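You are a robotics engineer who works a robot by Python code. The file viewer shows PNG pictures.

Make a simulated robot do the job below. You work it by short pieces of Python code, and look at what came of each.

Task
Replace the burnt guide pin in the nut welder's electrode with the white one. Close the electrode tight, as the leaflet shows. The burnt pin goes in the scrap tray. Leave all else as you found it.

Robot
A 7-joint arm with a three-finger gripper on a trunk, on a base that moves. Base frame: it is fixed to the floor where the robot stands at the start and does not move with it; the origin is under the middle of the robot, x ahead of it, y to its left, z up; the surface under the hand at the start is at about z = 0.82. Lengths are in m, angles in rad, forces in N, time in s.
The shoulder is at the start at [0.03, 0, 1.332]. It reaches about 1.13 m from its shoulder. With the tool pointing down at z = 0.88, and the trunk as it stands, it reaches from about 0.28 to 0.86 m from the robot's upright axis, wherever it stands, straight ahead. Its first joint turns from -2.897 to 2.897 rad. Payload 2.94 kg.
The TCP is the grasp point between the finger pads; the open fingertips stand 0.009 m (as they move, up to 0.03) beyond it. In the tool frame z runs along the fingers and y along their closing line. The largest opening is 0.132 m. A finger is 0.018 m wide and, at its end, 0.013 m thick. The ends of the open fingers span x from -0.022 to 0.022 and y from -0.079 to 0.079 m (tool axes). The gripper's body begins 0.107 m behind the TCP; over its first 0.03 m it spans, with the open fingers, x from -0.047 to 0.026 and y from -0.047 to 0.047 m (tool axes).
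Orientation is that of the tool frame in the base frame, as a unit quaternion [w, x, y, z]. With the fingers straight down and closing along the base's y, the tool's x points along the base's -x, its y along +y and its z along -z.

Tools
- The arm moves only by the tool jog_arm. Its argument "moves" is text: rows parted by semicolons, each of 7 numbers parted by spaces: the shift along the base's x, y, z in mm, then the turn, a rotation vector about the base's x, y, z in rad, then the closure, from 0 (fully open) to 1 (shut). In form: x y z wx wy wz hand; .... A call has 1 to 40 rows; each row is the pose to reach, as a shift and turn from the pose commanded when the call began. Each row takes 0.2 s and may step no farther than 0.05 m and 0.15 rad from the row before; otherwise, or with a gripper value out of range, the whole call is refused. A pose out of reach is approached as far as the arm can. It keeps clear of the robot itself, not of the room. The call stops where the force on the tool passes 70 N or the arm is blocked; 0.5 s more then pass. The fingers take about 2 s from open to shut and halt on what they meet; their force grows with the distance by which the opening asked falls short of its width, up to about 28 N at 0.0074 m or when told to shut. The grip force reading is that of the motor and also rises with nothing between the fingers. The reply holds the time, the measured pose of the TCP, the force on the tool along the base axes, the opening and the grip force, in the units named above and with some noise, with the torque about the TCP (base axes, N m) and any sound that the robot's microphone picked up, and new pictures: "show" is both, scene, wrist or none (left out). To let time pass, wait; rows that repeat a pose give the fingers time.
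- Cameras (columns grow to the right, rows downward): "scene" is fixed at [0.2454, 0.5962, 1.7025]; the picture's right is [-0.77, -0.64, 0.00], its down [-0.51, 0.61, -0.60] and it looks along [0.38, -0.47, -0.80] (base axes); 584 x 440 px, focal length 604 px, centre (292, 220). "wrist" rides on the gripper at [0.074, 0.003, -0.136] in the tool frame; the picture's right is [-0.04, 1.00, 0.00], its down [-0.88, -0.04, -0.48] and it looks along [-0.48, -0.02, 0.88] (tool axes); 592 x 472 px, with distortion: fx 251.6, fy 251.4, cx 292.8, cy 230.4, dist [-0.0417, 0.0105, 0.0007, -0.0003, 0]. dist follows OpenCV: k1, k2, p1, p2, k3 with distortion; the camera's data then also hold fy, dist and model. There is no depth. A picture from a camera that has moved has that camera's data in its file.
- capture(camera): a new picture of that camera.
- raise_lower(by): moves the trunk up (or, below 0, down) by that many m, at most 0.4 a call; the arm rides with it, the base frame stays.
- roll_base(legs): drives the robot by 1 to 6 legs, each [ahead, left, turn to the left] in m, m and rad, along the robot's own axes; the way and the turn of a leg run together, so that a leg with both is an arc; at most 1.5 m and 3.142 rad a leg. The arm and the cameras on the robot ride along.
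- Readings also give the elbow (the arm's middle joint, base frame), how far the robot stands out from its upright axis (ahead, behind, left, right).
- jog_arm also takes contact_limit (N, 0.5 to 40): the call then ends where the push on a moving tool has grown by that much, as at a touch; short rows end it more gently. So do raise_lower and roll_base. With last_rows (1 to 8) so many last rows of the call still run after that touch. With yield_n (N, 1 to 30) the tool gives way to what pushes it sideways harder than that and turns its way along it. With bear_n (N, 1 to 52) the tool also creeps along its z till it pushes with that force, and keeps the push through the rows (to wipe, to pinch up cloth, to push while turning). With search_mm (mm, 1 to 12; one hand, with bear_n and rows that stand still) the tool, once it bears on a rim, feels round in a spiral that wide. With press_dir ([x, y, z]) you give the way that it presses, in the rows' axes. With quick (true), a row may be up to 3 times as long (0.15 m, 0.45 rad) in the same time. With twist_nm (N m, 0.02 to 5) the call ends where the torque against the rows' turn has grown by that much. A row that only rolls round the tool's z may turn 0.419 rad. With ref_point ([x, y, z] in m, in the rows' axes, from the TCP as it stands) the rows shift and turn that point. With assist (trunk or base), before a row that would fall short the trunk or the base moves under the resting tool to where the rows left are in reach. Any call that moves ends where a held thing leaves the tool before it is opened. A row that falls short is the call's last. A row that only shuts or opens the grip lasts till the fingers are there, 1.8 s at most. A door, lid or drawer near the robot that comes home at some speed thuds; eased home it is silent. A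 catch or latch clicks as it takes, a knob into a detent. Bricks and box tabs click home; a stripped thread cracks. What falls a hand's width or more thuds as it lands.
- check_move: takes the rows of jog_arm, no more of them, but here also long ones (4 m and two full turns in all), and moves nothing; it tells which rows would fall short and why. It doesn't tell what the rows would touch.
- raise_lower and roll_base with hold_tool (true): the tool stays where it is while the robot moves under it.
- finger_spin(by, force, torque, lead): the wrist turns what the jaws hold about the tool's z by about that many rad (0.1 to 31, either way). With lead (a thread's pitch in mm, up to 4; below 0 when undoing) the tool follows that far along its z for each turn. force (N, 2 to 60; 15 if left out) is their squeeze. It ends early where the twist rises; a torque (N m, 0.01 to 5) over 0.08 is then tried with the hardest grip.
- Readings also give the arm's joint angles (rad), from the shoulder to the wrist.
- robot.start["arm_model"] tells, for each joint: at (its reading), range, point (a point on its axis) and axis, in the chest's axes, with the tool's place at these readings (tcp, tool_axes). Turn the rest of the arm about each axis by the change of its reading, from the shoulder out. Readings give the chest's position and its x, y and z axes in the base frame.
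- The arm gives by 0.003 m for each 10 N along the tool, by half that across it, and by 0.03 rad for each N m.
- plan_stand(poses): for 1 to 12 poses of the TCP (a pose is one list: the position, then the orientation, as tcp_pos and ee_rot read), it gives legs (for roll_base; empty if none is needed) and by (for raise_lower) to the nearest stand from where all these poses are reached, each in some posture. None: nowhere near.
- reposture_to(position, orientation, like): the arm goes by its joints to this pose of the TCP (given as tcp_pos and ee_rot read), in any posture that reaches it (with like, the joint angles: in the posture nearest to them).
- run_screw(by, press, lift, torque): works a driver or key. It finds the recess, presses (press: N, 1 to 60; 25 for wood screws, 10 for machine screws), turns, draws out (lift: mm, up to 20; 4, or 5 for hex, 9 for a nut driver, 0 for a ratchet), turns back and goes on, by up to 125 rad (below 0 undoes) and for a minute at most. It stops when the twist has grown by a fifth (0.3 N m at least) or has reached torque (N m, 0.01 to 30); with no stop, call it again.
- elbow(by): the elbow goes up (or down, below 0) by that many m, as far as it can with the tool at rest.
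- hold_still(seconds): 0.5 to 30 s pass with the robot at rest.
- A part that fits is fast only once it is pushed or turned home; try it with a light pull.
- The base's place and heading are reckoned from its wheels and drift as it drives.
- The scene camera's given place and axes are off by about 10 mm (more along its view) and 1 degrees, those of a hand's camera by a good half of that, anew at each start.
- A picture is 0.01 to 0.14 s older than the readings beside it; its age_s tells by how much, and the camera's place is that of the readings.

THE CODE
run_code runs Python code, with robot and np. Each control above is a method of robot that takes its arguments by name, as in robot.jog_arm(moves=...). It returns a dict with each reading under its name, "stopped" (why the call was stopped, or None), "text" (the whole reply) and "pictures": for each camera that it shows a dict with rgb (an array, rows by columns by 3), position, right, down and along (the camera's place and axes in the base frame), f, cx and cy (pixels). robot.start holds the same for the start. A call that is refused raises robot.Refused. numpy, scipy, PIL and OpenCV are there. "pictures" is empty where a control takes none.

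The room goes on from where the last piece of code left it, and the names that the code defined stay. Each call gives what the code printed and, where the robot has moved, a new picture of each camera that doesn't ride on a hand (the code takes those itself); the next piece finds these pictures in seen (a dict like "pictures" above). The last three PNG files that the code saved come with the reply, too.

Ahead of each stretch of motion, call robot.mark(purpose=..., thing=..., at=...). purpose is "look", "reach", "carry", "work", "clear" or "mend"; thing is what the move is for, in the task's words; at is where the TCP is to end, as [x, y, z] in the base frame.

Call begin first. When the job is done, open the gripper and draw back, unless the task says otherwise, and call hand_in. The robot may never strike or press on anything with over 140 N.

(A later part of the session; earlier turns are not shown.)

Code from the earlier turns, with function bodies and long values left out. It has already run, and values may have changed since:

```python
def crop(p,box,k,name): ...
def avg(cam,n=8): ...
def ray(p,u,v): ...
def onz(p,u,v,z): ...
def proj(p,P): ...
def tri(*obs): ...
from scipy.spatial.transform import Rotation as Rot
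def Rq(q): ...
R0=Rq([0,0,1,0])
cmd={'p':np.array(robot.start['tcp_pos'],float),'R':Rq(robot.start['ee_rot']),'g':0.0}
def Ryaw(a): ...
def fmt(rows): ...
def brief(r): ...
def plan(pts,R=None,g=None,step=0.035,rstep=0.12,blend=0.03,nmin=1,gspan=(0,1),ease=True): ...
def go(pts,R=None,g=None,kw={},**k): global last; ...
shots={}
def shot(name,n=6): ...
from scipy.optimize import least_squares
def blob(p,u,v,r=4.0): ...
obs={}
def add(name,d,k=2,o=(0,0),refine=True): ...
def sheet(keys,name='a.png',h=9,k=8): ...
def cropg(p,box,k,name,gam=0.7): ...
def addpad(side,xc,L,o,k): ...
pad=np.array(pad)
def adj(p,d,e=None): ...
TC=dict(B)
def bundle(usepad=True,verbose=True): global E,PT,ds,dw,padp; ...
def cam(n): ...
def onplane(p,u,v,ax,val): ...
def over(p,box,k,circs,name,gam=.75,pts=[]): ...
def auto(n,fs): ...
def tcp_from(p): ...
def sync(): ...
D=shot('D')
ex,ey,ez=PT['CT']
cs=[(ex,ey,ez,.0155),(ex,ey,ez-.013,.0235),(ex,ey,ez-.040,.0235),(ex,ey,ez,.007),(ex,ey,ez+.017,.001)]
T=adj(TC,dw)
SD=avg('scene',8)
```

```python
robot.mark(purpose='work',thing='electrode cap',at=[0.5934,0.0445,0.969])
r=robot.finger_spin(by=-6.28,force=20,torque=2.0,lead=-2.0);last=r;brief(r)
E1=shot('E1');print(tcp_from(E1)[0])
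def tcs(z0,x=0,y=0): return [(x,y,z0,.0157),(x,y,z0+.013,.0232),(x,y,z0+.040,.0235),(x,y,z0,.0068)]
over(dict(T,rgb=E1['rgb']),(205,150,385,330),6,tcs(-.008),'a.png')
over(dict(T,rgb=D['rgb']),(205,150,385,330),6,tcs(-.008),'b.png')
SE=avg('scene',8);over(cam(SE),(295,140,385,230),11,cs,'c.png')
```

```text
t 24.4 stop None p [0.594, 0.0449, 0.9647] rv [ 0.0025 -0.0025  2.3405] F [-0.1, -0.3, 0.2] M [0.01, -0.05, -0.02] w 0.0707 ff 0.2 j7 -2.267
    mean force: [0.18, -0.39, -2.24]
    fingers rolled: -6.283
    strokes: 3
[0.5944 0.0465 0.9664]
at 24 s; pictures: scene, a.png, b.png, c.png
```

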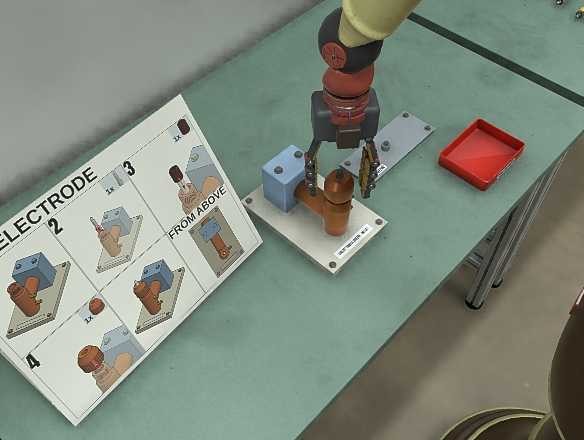

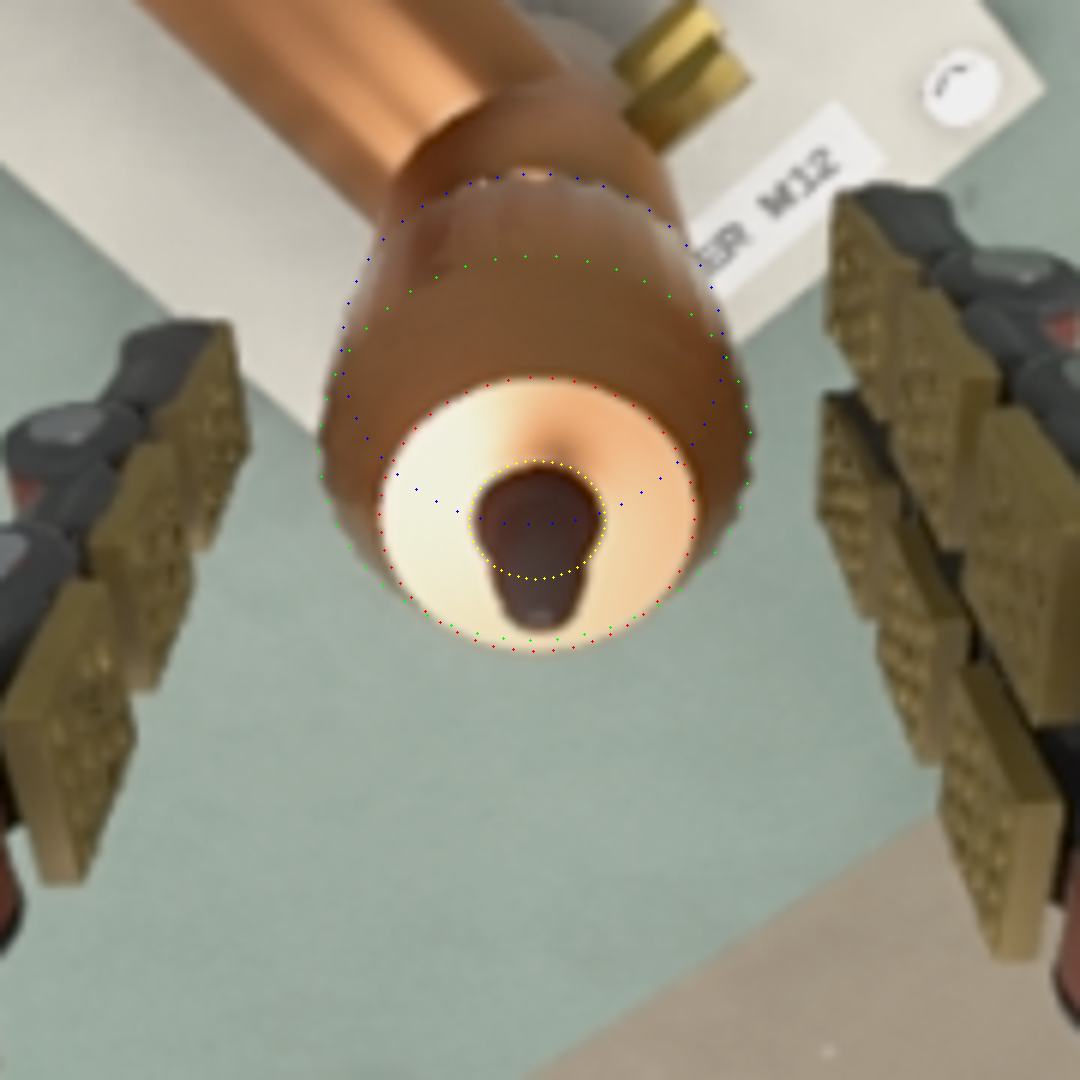

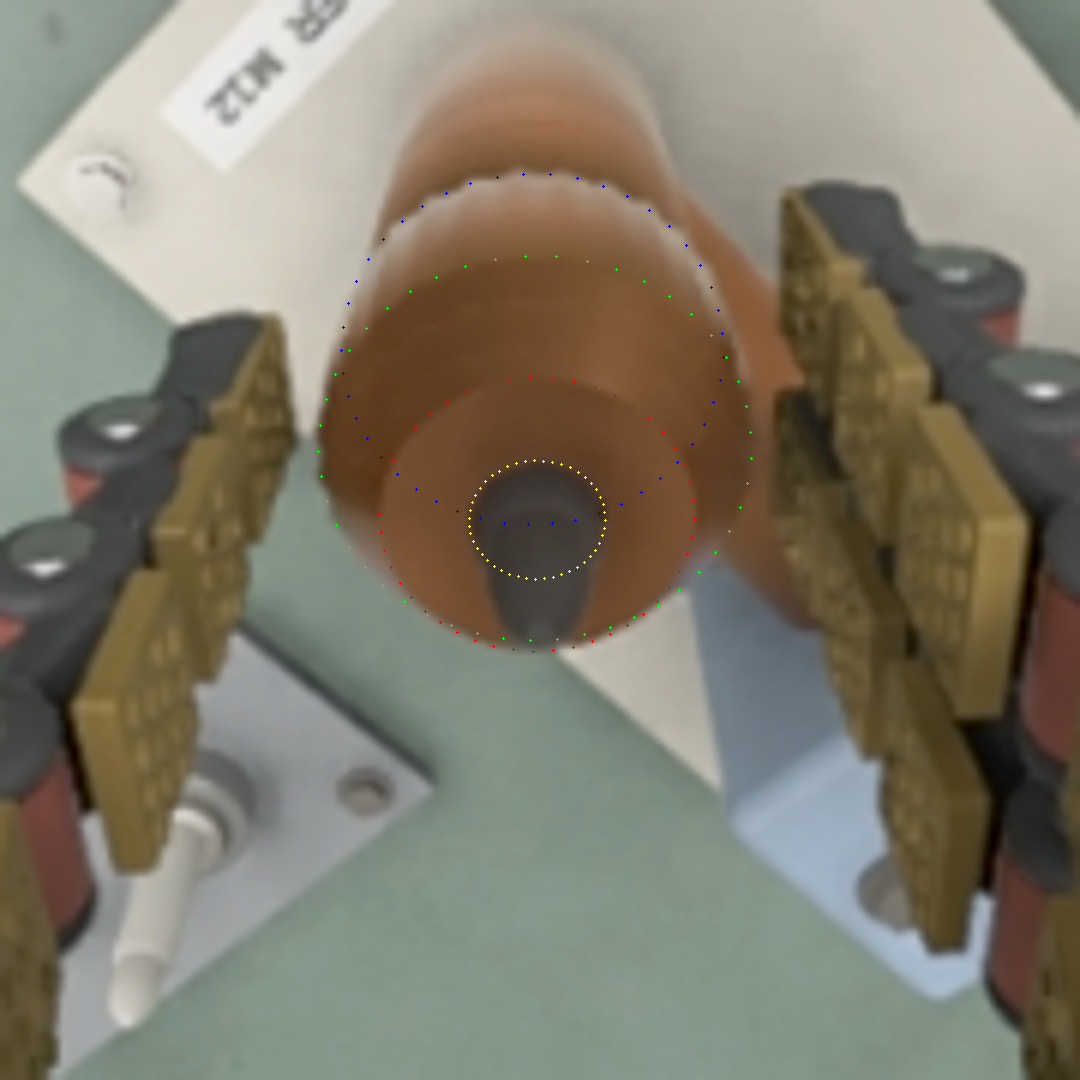

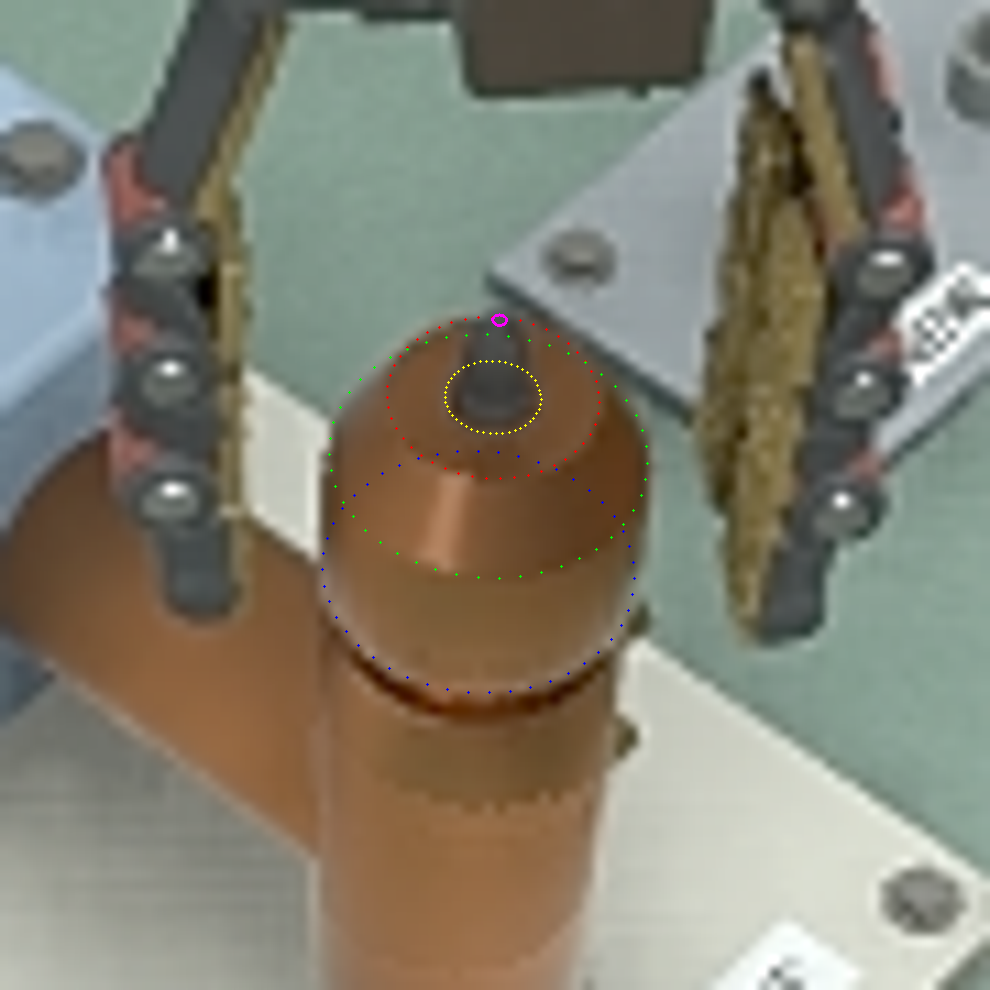

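```python
robot.mark(purpose='work',thing='electrode cap',at=[0.5934,0.0445,0.972])
r=robot.finger_spin(by=-25,force=20,torque=2.0,lead=-2.0);last=r;brief(r)
E2=shot('E2');print(tcp_from(E2)[0])
over(dict(T,rgb=E2['rgb']),(205,150,385,330),6,tcs(-.008),'a.png')
SE2=avg('scene',8);over(cam(SE2),(295,140,385,230),11,cs,'c.png')
```

```text
t 67.0 stop it has come off its thread and is still held p [0.5942, 0.0441, 0.9731] rv [0.0028 0.0083 2.704 ] F [0.4, -1.0, -3.4] M [-0.01, 0.0, -0.03] w 0.047 ff 28.0 j7 -2.616
    fingers rolled: -16.057
    strokes: 6
    stopped: it has come off its thread and is still held
[0.5926 0.0457 0.974 ]
at 67 s; pictures: scene, a.png, c.png
```

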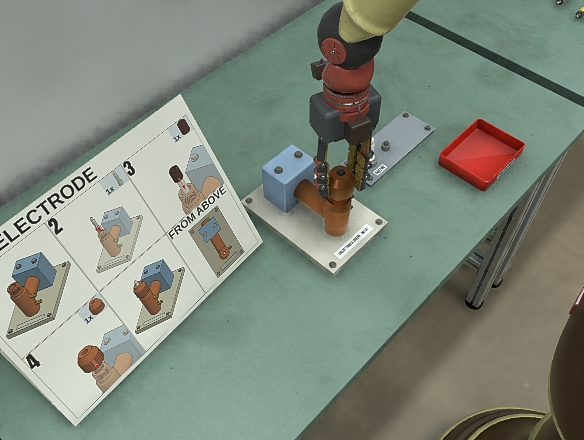

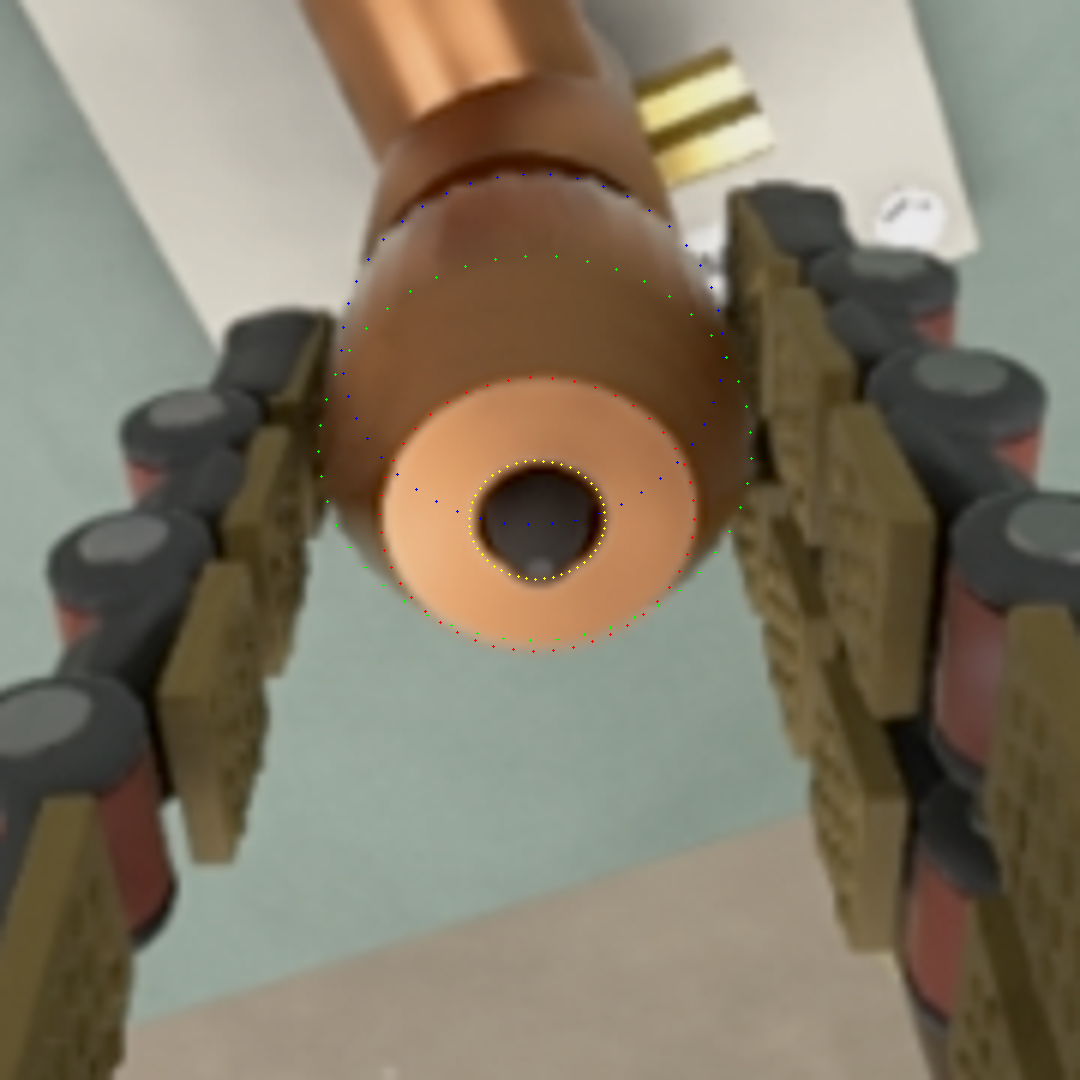

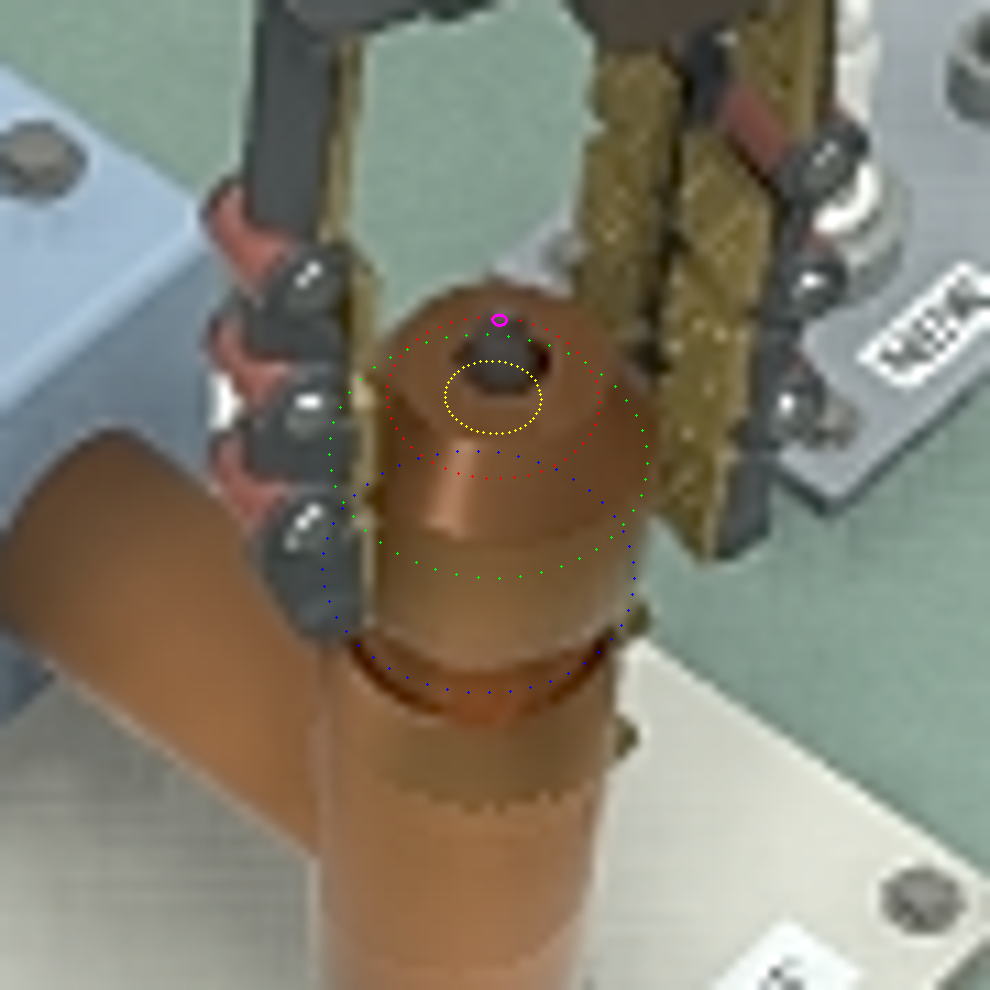

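```python
cmd.update(p=np.array([0.5934,0.0445,0.9735]),R=Ryaw(2.704),g=1.0)
robot.mark(purpose='carry',thing='electrode cap',at=[0.628,-0.245,0.853])
go([[0.5934,0.0445,1.045]],step=.014)
SF=avg('scene',10);F=shot('F')
cropg(SF,(295,125,385,230),10,'a.png');cropg(F,(205,110,385,290),6,'b.png')
```

```text
t 68.9 stop None p [0.5948, 0.0442, 1.0462] rv [0.0028 0.0111 2.704 ] F [0.4, -0.1, -3.5] M [0.01, -0.04, 0.02] w 0.047 ff 27.4 j7 -2.618
    joints allow a turn about the tool's z of: [5.585, -0.349]
at 69 s; pictures: scene, a.png, b.png
```

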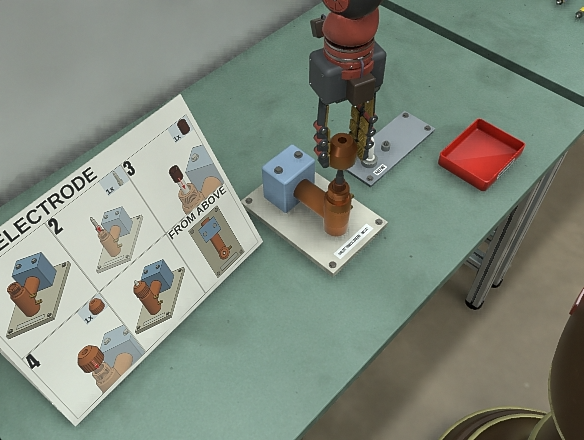

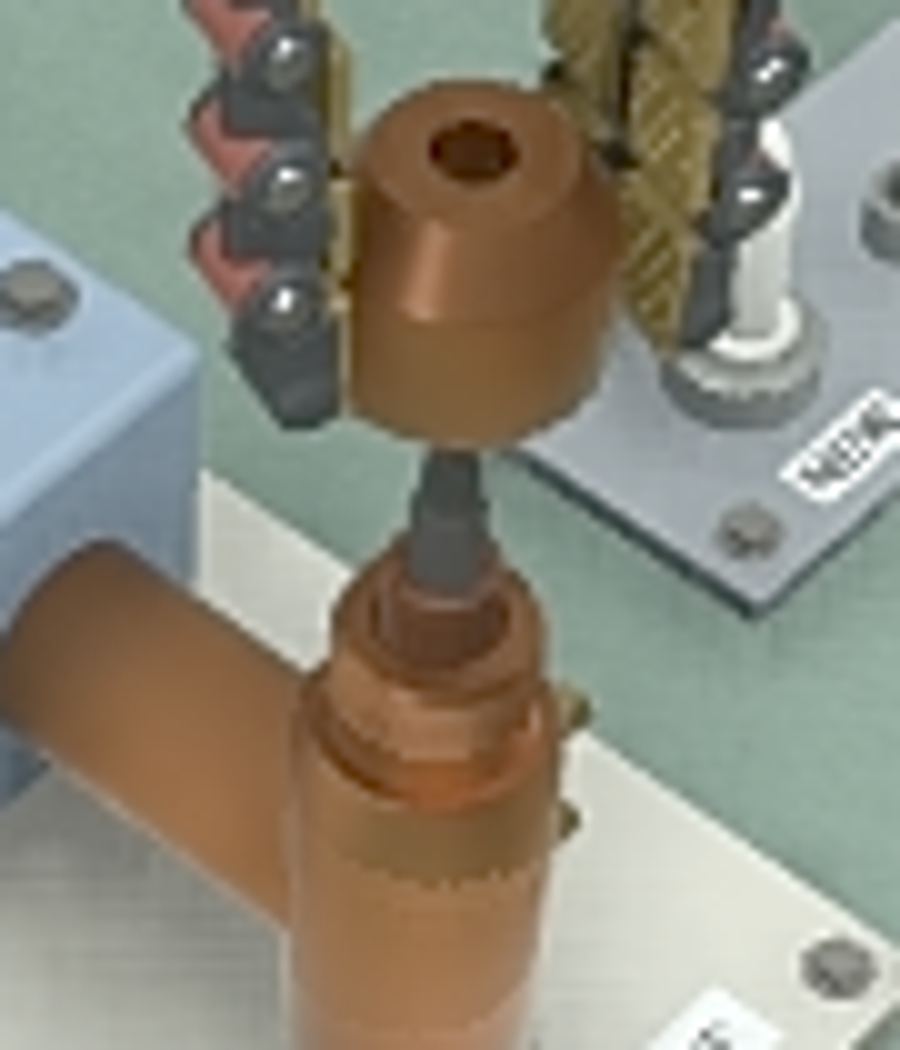

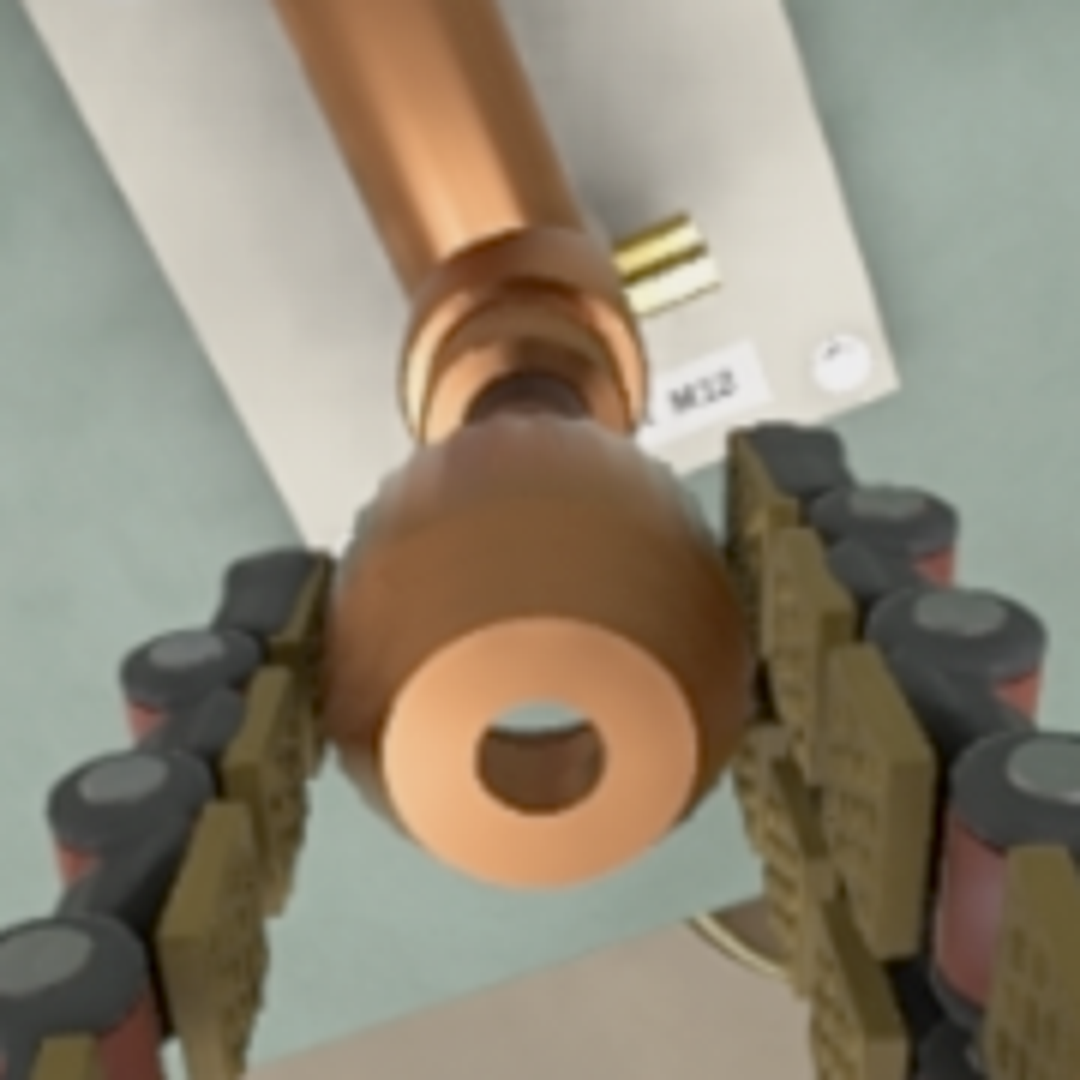

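```python
YW=1.6
robot.mark(purpose='carry',thing='electrode cap',at=[0.6285,-0.243,0.853])
rows,_,_,_=plan([[0.6285,-0.243,1.01],[0.6285,-0.243,0.866]],R=Ryaw(YW),blend=.09,step=.04)
print(robot.check_move(moves=fmt(rows))['text'])
go([[0.6285,-0.243,1.01],[0.6285,-0.243,0.866]],R=Ryaw(YW),blend=.09,step=.04)
go([[0.6285,-0.243,0.846]],step=.002,ease=False,kw=dict(contact_limit=4))
G=shot('G');print(tcp_from(G)[0]);cropg(G,(150,100,450,400),4,'a.png')
```

```text
every row is in reach
t 72.6 stop None p [0.6293, -0.2436, 0.867] rv [0.0067 0.0112 1.6019] F [-0.4, -0.5, -3.7] M [0.01, -0.04, -0.02] w 0.047 ff 28.0 j7 -1.977
    joints allow a turn about the tool's z of: [4.887, -0.873]
t 74.5 stop stopped in row 7: the force on the tool changed by as much as was asked; the commanded pose now lies on the row's line, as far along as the tool got p [0.628, -0.2427, 0.86] rv [0.0067 0.0112 1.6047] F [-0.3, -1.0, -2.7] M [0.0, 0.03, 0.03] w 0.047 ff 27.6 j7 -1.979
    joints allow a turn about the tool's z of: [4.887, -0.873]
    stopped in row 7: the force on the tool changed by as much as was asked; the commanded pose now lies on the row's line, as far along as the tool got
[ 0.6293 -0.2419  0.8605]
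at 74 s; pictures: scene, a.png
```

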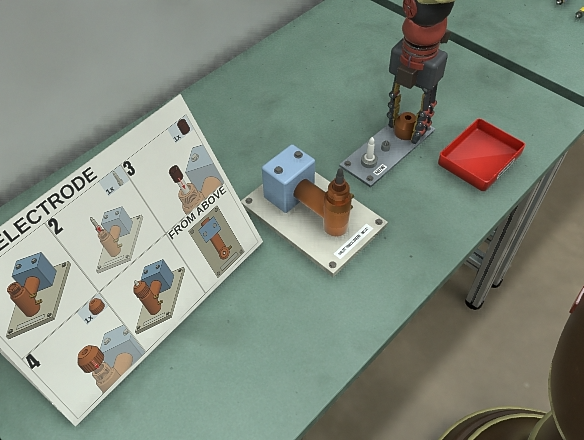

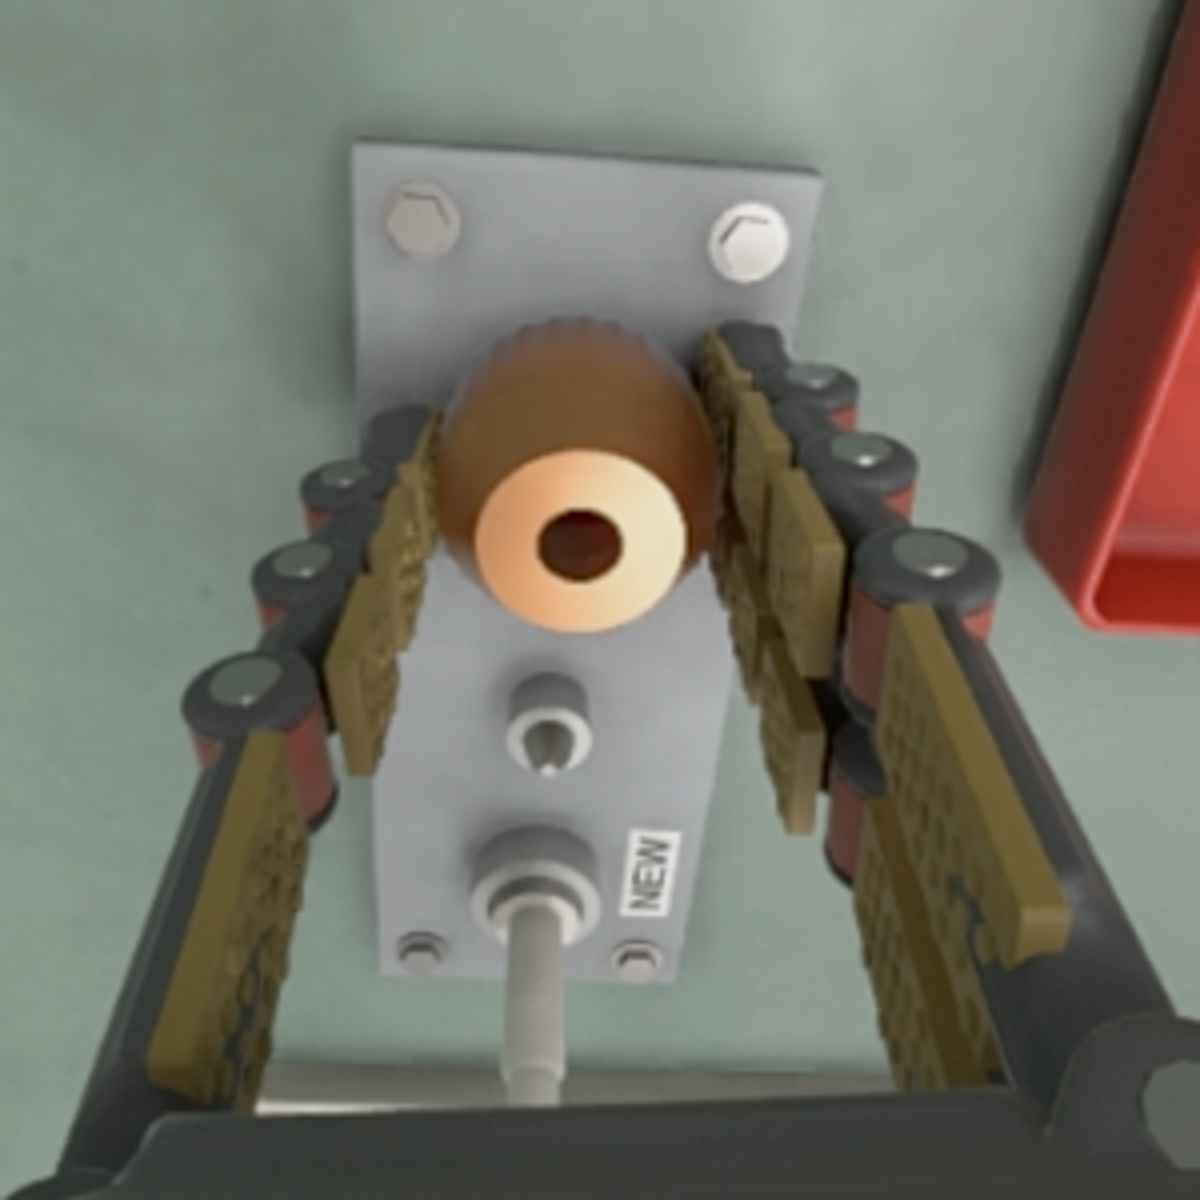

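```python
add('G',dict(H2=(422,219),H1=(749,240),H4=(421,952),H3=(636,961)),4,(150,100))
def pnp(n,fs=None):
    fs=fs or [f for m,f in obs if m==n and f in PT];p=shots[n]
    def res(e): return np.r_[((proj(adj(p,dw,e),np.array([PT[f] for f in fs]))-np.array([obs[(n,f)] for f in fs]))/.3).ravel(),e[:3]/.01,e[3:]/.004]
    s=least_squares(res,np.zeros(6),x_scale=.001);q=adj(p,dw,s.x);print(s.x,s.fun.round(1));return q
q=pnp('G');print(q['position'],adj(G,dw)['position'])
for z in(.028,.032,.036,.04):
    a=onz(T,*obs[('G','H1')],z);b=onz(T,*obs[('G','H2')],z);c=onz(T,*obs[('G','H3')],z);print(z,np.linalg.norm(a-b),np.linalg.norm(a-c))
print(np.linalg.norm(PT['H1']-PT['H2']),np.linalg.norm(PT['H1']-PT['H3']))
print('corner',tri((q,150+354/4-.5,100+143/4-.5),(cam('S'),230+700/4-.5,90+83/4-.5),(cam('A'),460/2-.5,487/2-.5)))
r=robot.hold_still(seconds=0.6);brief(r)
cropg(avg('scene',10),(370,95,450,165),12,'a.png')
```

```text
[ 0.0014 -0.0033  0.     -0.002  -0.0002 -0.0013] [ 0.3 -0.9 -0.5  0.7  0.3  0.7  0.1 -0.4  0.1 -0.3  0.  -0.5 -0.  -0.3]
[ 0.6304 -0.3198  0.9977] [ 0.6318 -0.3169  0.9992]
0.028 0.05358222455046097 0.17762071032158053
0.032 0.05486752157527057 0.1818813652763948
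0.036 0.056152818600080166 0.18614202023120913
0.04 0.05743811562488976 0.19040267518602347
0.05601491973202753 0.18636258028675515
corner (array([ 0.6632, -0.2969,  0.8215]), [0.0005352070415178054, 0.0007942643039398632, 0.0006504100217433145])
t 75.0 stop None p [0.6279, -0.2426, 0.8601] rv [0.0067 0.0112 1.6047] F [-0.6, -0.5, -2.6] M [-0.03, 0.0, 0.0] w 0.047 ff 27.8 j7 -1.979
    mean force: [-0.1, -0.27, -2.99]
at 75 s; pictures: scene, a.png
```

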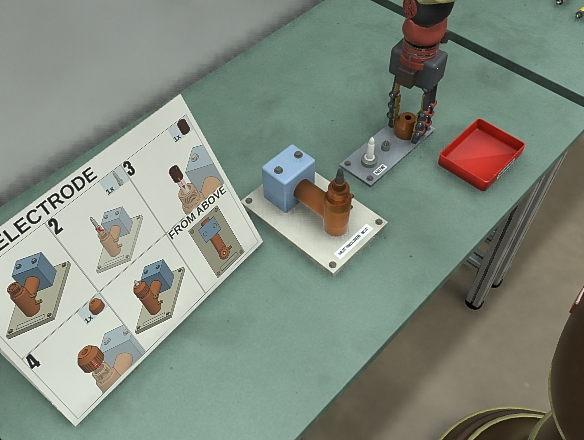

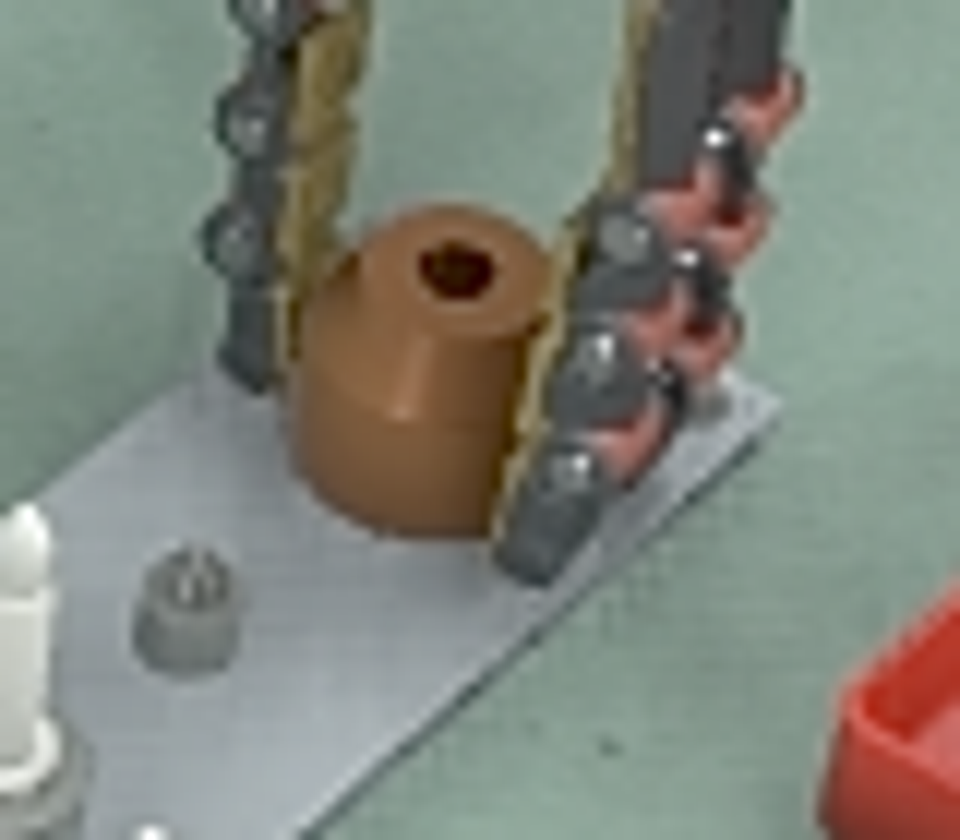

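```python
def rel(d,g=None,n=1,hold=0,rv=(0,0,0),**kw):
    global last
    g=cmd['g'] if g is None else g;d=np.array(d,float);rv=np.array(rv,float)
    rows=[[*(d*(i+1)/n),*(rv*(i+1)/n),g] for i in range(n)];rows+=[rows[-1]]*hold
    r=robot.jog_arm(moves=fmt(rows),**kw);last=r;cmd['g']=g
    if r['stopped'] or 'bear_n' in kw or 'yield_n' in kw: cmd['p']=np.array(r['tcp_pos'],float)
    else: cmd['p']=cmd['p']+d/1000
    cmd['R']=Rot.from_rotvec(rv)*cmd['R']
    brief(r);return r
r=rel([0,0,-4],n=2,hold=2,rv=(0,0,0))
```

```text
t 75.9 stop None p [0.6281, -0.2427, 0.86] rv [0.0112 0.0112 1.6019] F [-3.1, 1.6, 4.5] M [-0.05, 0.13, -0.08] w 0.047 ff 27.5 j7 -1.981
    mean force: [-1.48, 2.14, 5.98]
    joints allow a turn about the tool's z of: [4.887, -0.873]
at 76 s; pictures: scene
```

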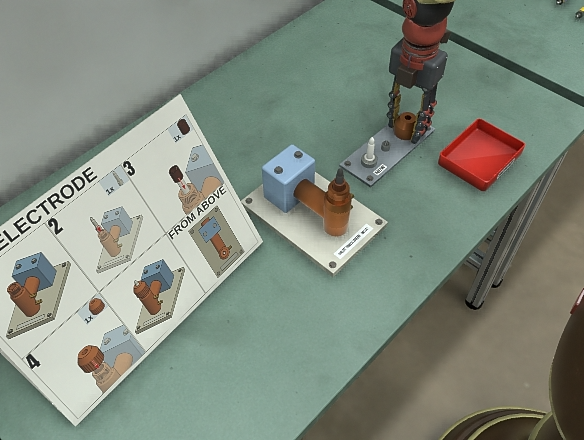

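```python
CAPP=np.array([0.6285,-0.243,0.860])
robot.mark(purpose='clear',thing='electrode cap',at=[0.6285,-0.243,0.93])
cmd['p']=np.array([0.6285,-0.243,0.856])
rel([0,0,3.5],g=0.53,hold=1)
G2=shot('G2',4)
go([[0.6285,-0.243,0.93],[0.626,-0.215,0.965]],step=.025);H=shot('H')
cropg(G2,(150,100,450,400),4,'a.png');cropg(H,(190,110,400,320),5,'b.png')
SH=avg('scene',12);cropg(SH,(315,100,435,220),9,'c.png')
```

```text
t 76.9 stop None p [0.6281, -0.2428, 0.8598] rv [0.0045 0.0045 1.6019] F [-0.7, -0.4, -0.1] M [0.0, -0.01, 0.0] w 0.0615 ff 0.2 j7 -1.984
    joints allow a turn about the tool's z of: [4.887, -0.873]
t 78.6 stop None p [0.6261, -0.2143, 0.9657] rv [0.0022 0.0067 1.5991] F [-0.1, 0.4, 0.4] M [0.01, 0.01, -0.01] w 0.0615 ff 0.1 j7 -1.943
    joints allow a turn about the tool's z of: [4.887, -1.047]
at 79 s; pictures: scene, a.png, b.png, c.png
```

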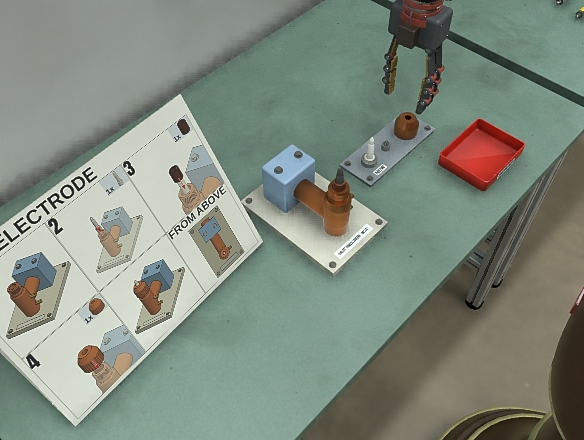

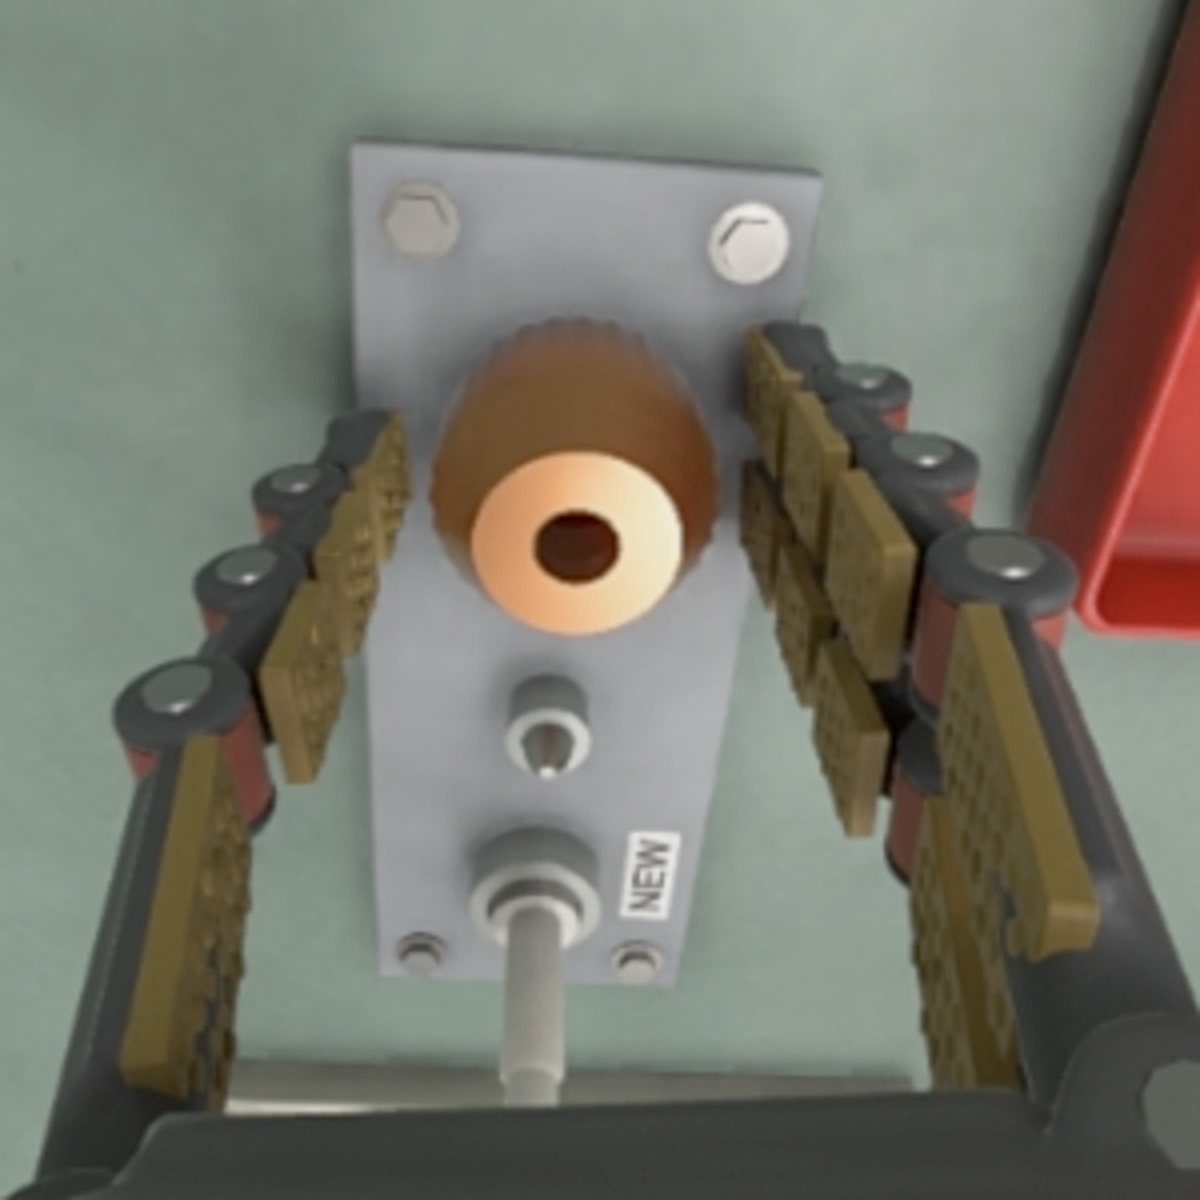

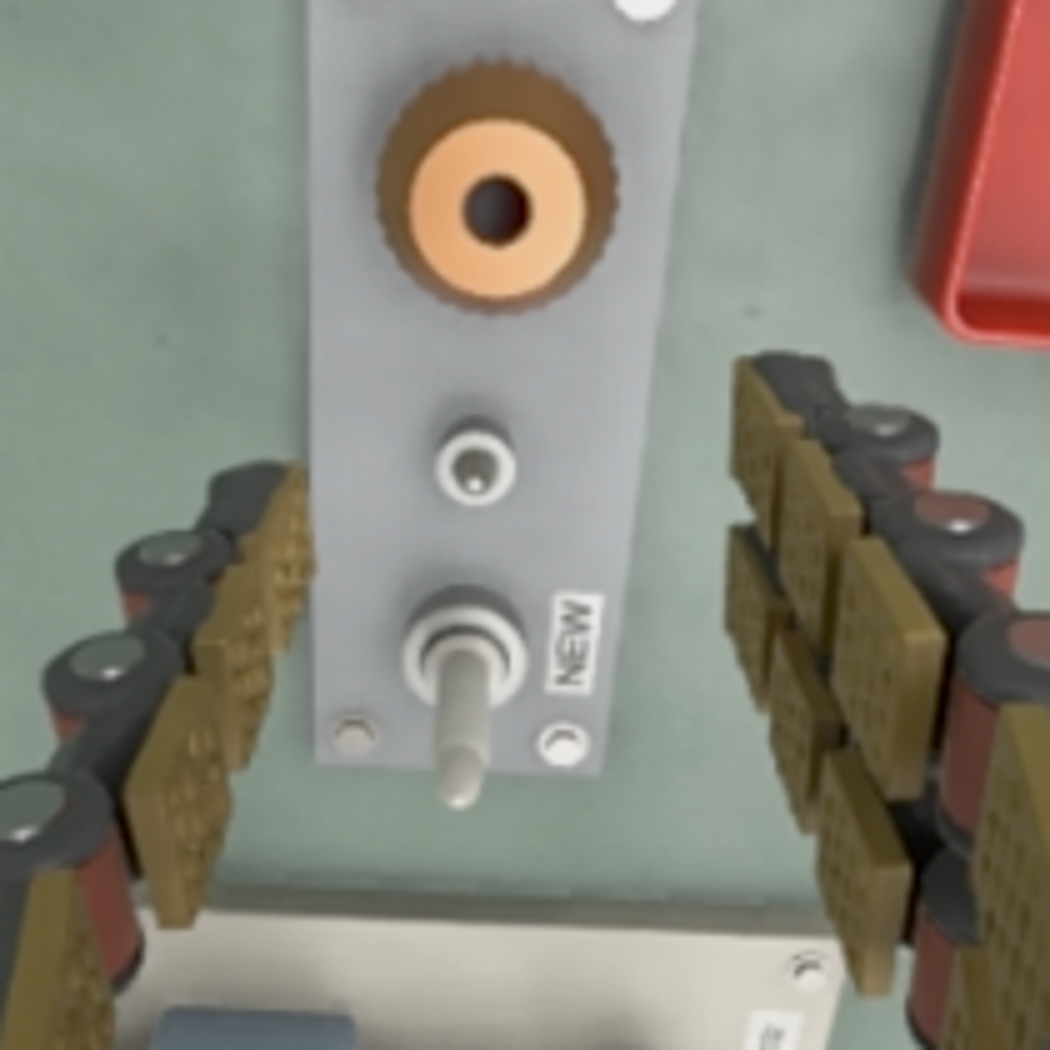

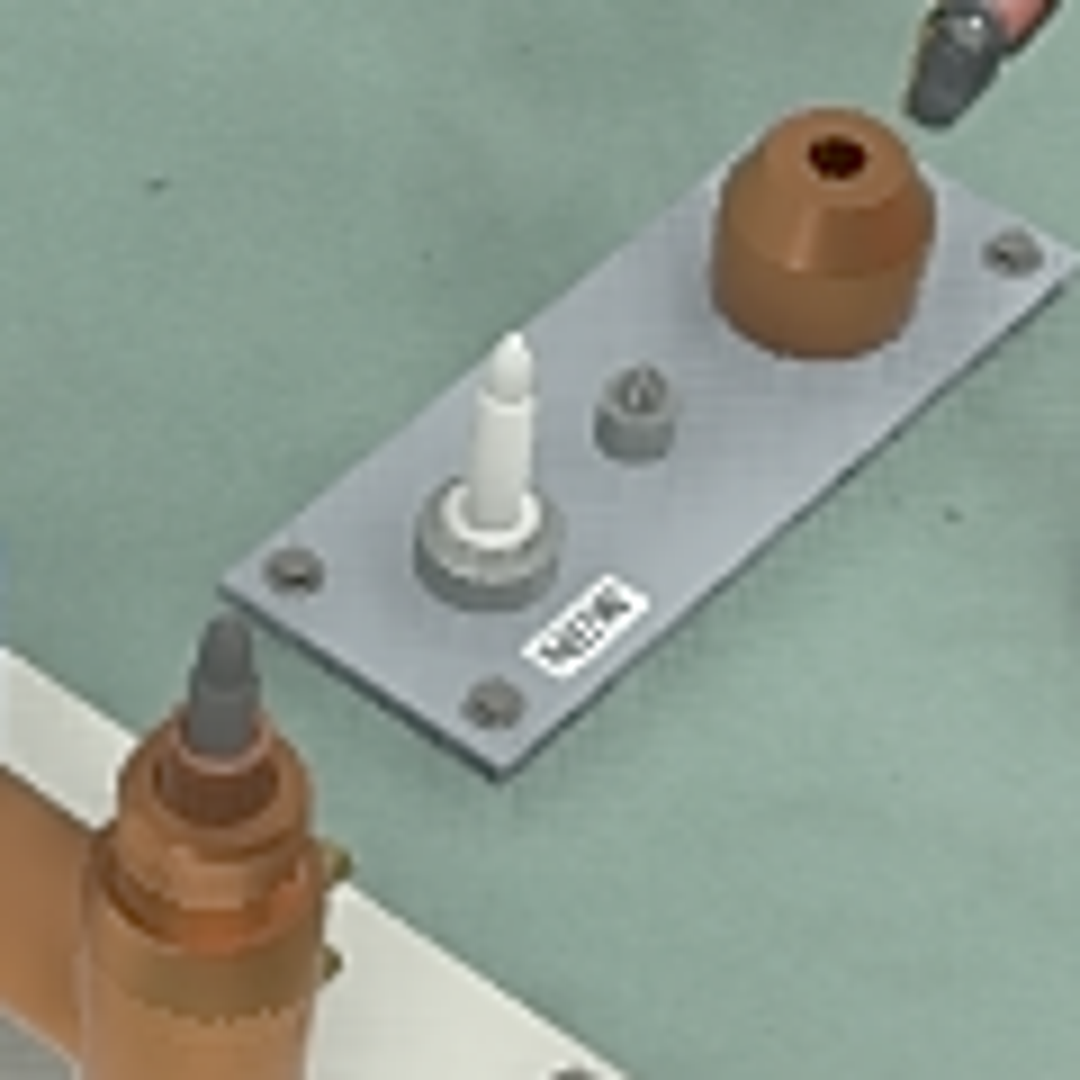

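```python
def bundle(verbose=True):
    global dw,ds,PT,E,padp,T
    names=sorted({n for n,f in obs if n!='S'});fs=sorted(f for f in {f for n,f in obs} if sum(g==f for n,g in obs)>1)
    X0=np.array([tri(*[(shots[n],*obs[(n,g)]) for n,g in obs if g==f])[0] for f in fs])
    def un(x): return x[:6],x[6:12],x[12:23],x[23:23+6*len(names)].reshape(-1,6),x[23+6*len(names):].reshape(-1,3)
    def res(x,v=False):
        a,b,pp,e,X=un(x);r=[a[:3]/.004,a[3:]/.01,b[:3]/.012,b[3:]/.017,(e[:,:3]/.001).ravel(),(e[:,3:]/.002).ravel()]
        for n in names+['S']:
            q=adj(shots[n],b) if n=='S' else adj(shots[n],a,e[names.index(n)])
            ks=[f for f in fs if (n,f) in obs];d=proj(q,X[[fs.index(f) for f in ks]])-np.array([obs[(n,f)] for f in ks]);r.append(d.ravel()/.3)
            if v: print(n,'rms',np.sqrt((d**2).mean()).round(3),[(f,x.round(2)) for f,x in zip(ks,d) if np.abs(x).max()>.6])
        for grp in(['H1','H2','H3','H4'],['P1','P2','P3','P4'],['B1','B2'],['T1','T2'],['K1','K2','K3','K4']):
            z=np.array([X[fs.index(f),2] for f in grp if f in fs]);r.append((z-z.mean())/.0003)
        for f,g in(('PG','PGT'),('WH','WT')): r.append((X[fs.index(f),:2]-X[fs.index(g),:2])/.0005)
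        lev=pad[:,2].astype(int);P=np.stack([pad[:,1]*pp[9]+pad[:,3]*pp[6:9][lev//2],pad[:,0]*pp[10],pp[:6][lev]],1)
        d=proj(adj(TC,a),P)-pad[:,4:];r.append(d.ravel()/.6);r.append([(pp[9]-.013)/.0005,(pp[10]-.0601)/.0005,(pp[0]-.0148)/.0007])
        return np.concatenate(r)
    x0=np.r_[np.zeros(12),.013,-.005,-.01,-.027,-.03,-.05,.009,.009,.009,.013,.06,np.zeros(6*len(names)),X0.ravel()]
    s=least_squares(res,x0,x_scale=.001,loss='soft_l1',f_scale=2);sd=np.sqrt(np.diag(np.linalg.inv(s.jac.T@s.jac)))
    dw,ds,padp,e,X=un(s.x);PT=dict(zip(fs,X));E=dict(zip(names,e));T=adj(TC,dw)
    if verbose:
        res(s.x,True);print('dw',dw,sd[:6]);print('ds',ds);print('pad',padp)
        for f,q in zip(fs,un(sd)[4]):print(f,PT[f],q)
Told=T
add('G2',dict(H2=(420,220),H1=(748,242),H4=(421,954),H3=(636,962),K2=(352,143),K1=(822,176),K4=(380,975),K3=(675,986),PG=(548,739),PGT=(547,771),WH=(535,906),CP=(577,545)),4,(150,100))
add('H',dict(H4=(354,733),H3=(562,744),K4=(315,764),K3=(601,777),PG=(476,468),PGT=(475,483),WH=(465,660),CP=(497,210),WT=(458,798),P1=(805,968)),5,(190,110));add('H',dict(T2=(752,311,2)),5,(190,110))
add('S',dict(CP=(837,157),K4=(219,585),K3=(497,772),WT=(515,338),PG=(638,402),PGT=(643,370),WH=(490,532)),9,(315,100));add('S',dict(K2=(700,83),K1=(822,154)),4,(230,90))
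add('A',dict(WT=(644,606),WH=(600,363),PG=(206,355)),14,(275,205))
add('D',dict(CT=(539,520),H4=(366,788),P1=(98,183),K4=(433,787),WT=(131,1016)),6,(205,150))
bundle()
print('cap top in tool',onz(T,205+539/6-.5,150+520/6-.5,-.008))
ex,ey,ez=PT['CT'];wx,wy=(PT['WH'][:2]+PT['WT'][:2])/2
shots['SH']=SH
cs2=[(ex,ey,.928,.0215),(ex,ey,.945,.016),(ex,ey,.945,.0105),(ex,ey,.958,.009),(ex,ey,.972,.006),(ex,ey,.988,.002)]
over(cam(SH),(318,162,358,218),18,cs2,'a.png')
cw=[(wx,wy,PT['WH'][2],.015),(wx,wy,.840,.0095),(wx,wy,.876,.006),(wx,wy,.893,.001),(*PT['PG'],.0085),(*PT['PG'],.005)]
over(cam(SH),(355,130,395,172),22,cw,'b.png');over(cam('G2'),(255,260,315,380),9,cw,'c.png')
```

```text
0 rms 0.123 []
A rms 0.148 []
B rms 0.242 [('P1', array([-0.41,  0.63]))]
C rms 0.24 [('H4', array([-0.17,  0.7 ]))]
D rms 0.23 []
G rms 0.094 []
G2 rms 0.071 []
H rms 0.235 [('P1', array([0.75, 0.56]))]
S rms 0.192 []
dw [-0.003   0.0005 -0.0033 -0.0039  0.0118  0.0034] [0.0003 0.0005 0.0013 0.002  0.0016 0.001 ]
ds [ 0.0073 -0.0119  0.0012 -0.01   -0.0028  0.0131]
pad [ 0.0149 -0.0103 -0.0172 -0.0366 -0.0435 -0.0624  0.0085  0.0084  0.0085
  0.0127  0.0604]
B1 [0.7063 0.0113 0.917 ] [0.0008 0.0006 0.0014]
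B2 [0.7108 0.0608 0.917 ] [0.0009 0.0008 0.0015]
CP [ 0.6291 -0.2417  0.864 ] [0.0005 0.0006 0.0014]
CT [0.5938 0.0451 0.971 ] [0.0006 0.0006 0.0015]
H1 [ 0.5984 -0.2785  0.8242] [0.0006 0.0006 0.0014]
H2 [ 0.6544 -0.2829  0.8241] [0.0006 0.0006 0.0014]
H3 [ 0.6139 -0.0927  0.8243] [0.0006 0.0006 0.0014]
H4 [ 0.6697 -0.0975  0.824 ] [0.0006 0.0006 0.0014]
K1 [ 0.5862 -0.2891  0.8226] [0.0006 0.0007 0.0014]
K2 [ 0.6648 -0.2954  0.8225] [0.0006 0.0007 0.0014]
K3 [ 0.6031 -0.0801  0.8225] [0.0006 0.0007 0.0014]
K4 [ 0.6816 -0.087   0.8226] [0.0006 0.0006 0.0014]
P1 [ 0.5399 -0.0134  0.8307] [0.0006 0.0006 0.0014]
P2 [0.5502 0.1125 0.831 ] [0.0007 0.0008 0.0014]
P3 [ 0.7448 -0.0294  0.8309] [0.001  0.0007 0.0014]
PG [ 0.635  -0.1779  0.8346] [0.0005 0.0006 0.0014]
PGT [ 0.6351 -0.178   0.8444] [0.0005 0.0006 0.0014]
T1 [0.4586 0.005  0.8166] [0.0007 0.0006 0.0014]
T2 [ 0.5701 -0.2085  0.8165] [0.0006 0.0006 0.0014]
WH [ 0.6392 -0.1261  0.8339] [0.0006 0.0006 0.0014]
WT [ 0.6396 -0.1262  0.8915] [0.0006 0.0006 0.0013]
cap top in tool [-0.0002  0.0002 -0.008 ]
at 79 s; pictures: a.png, b.png, c.png
```

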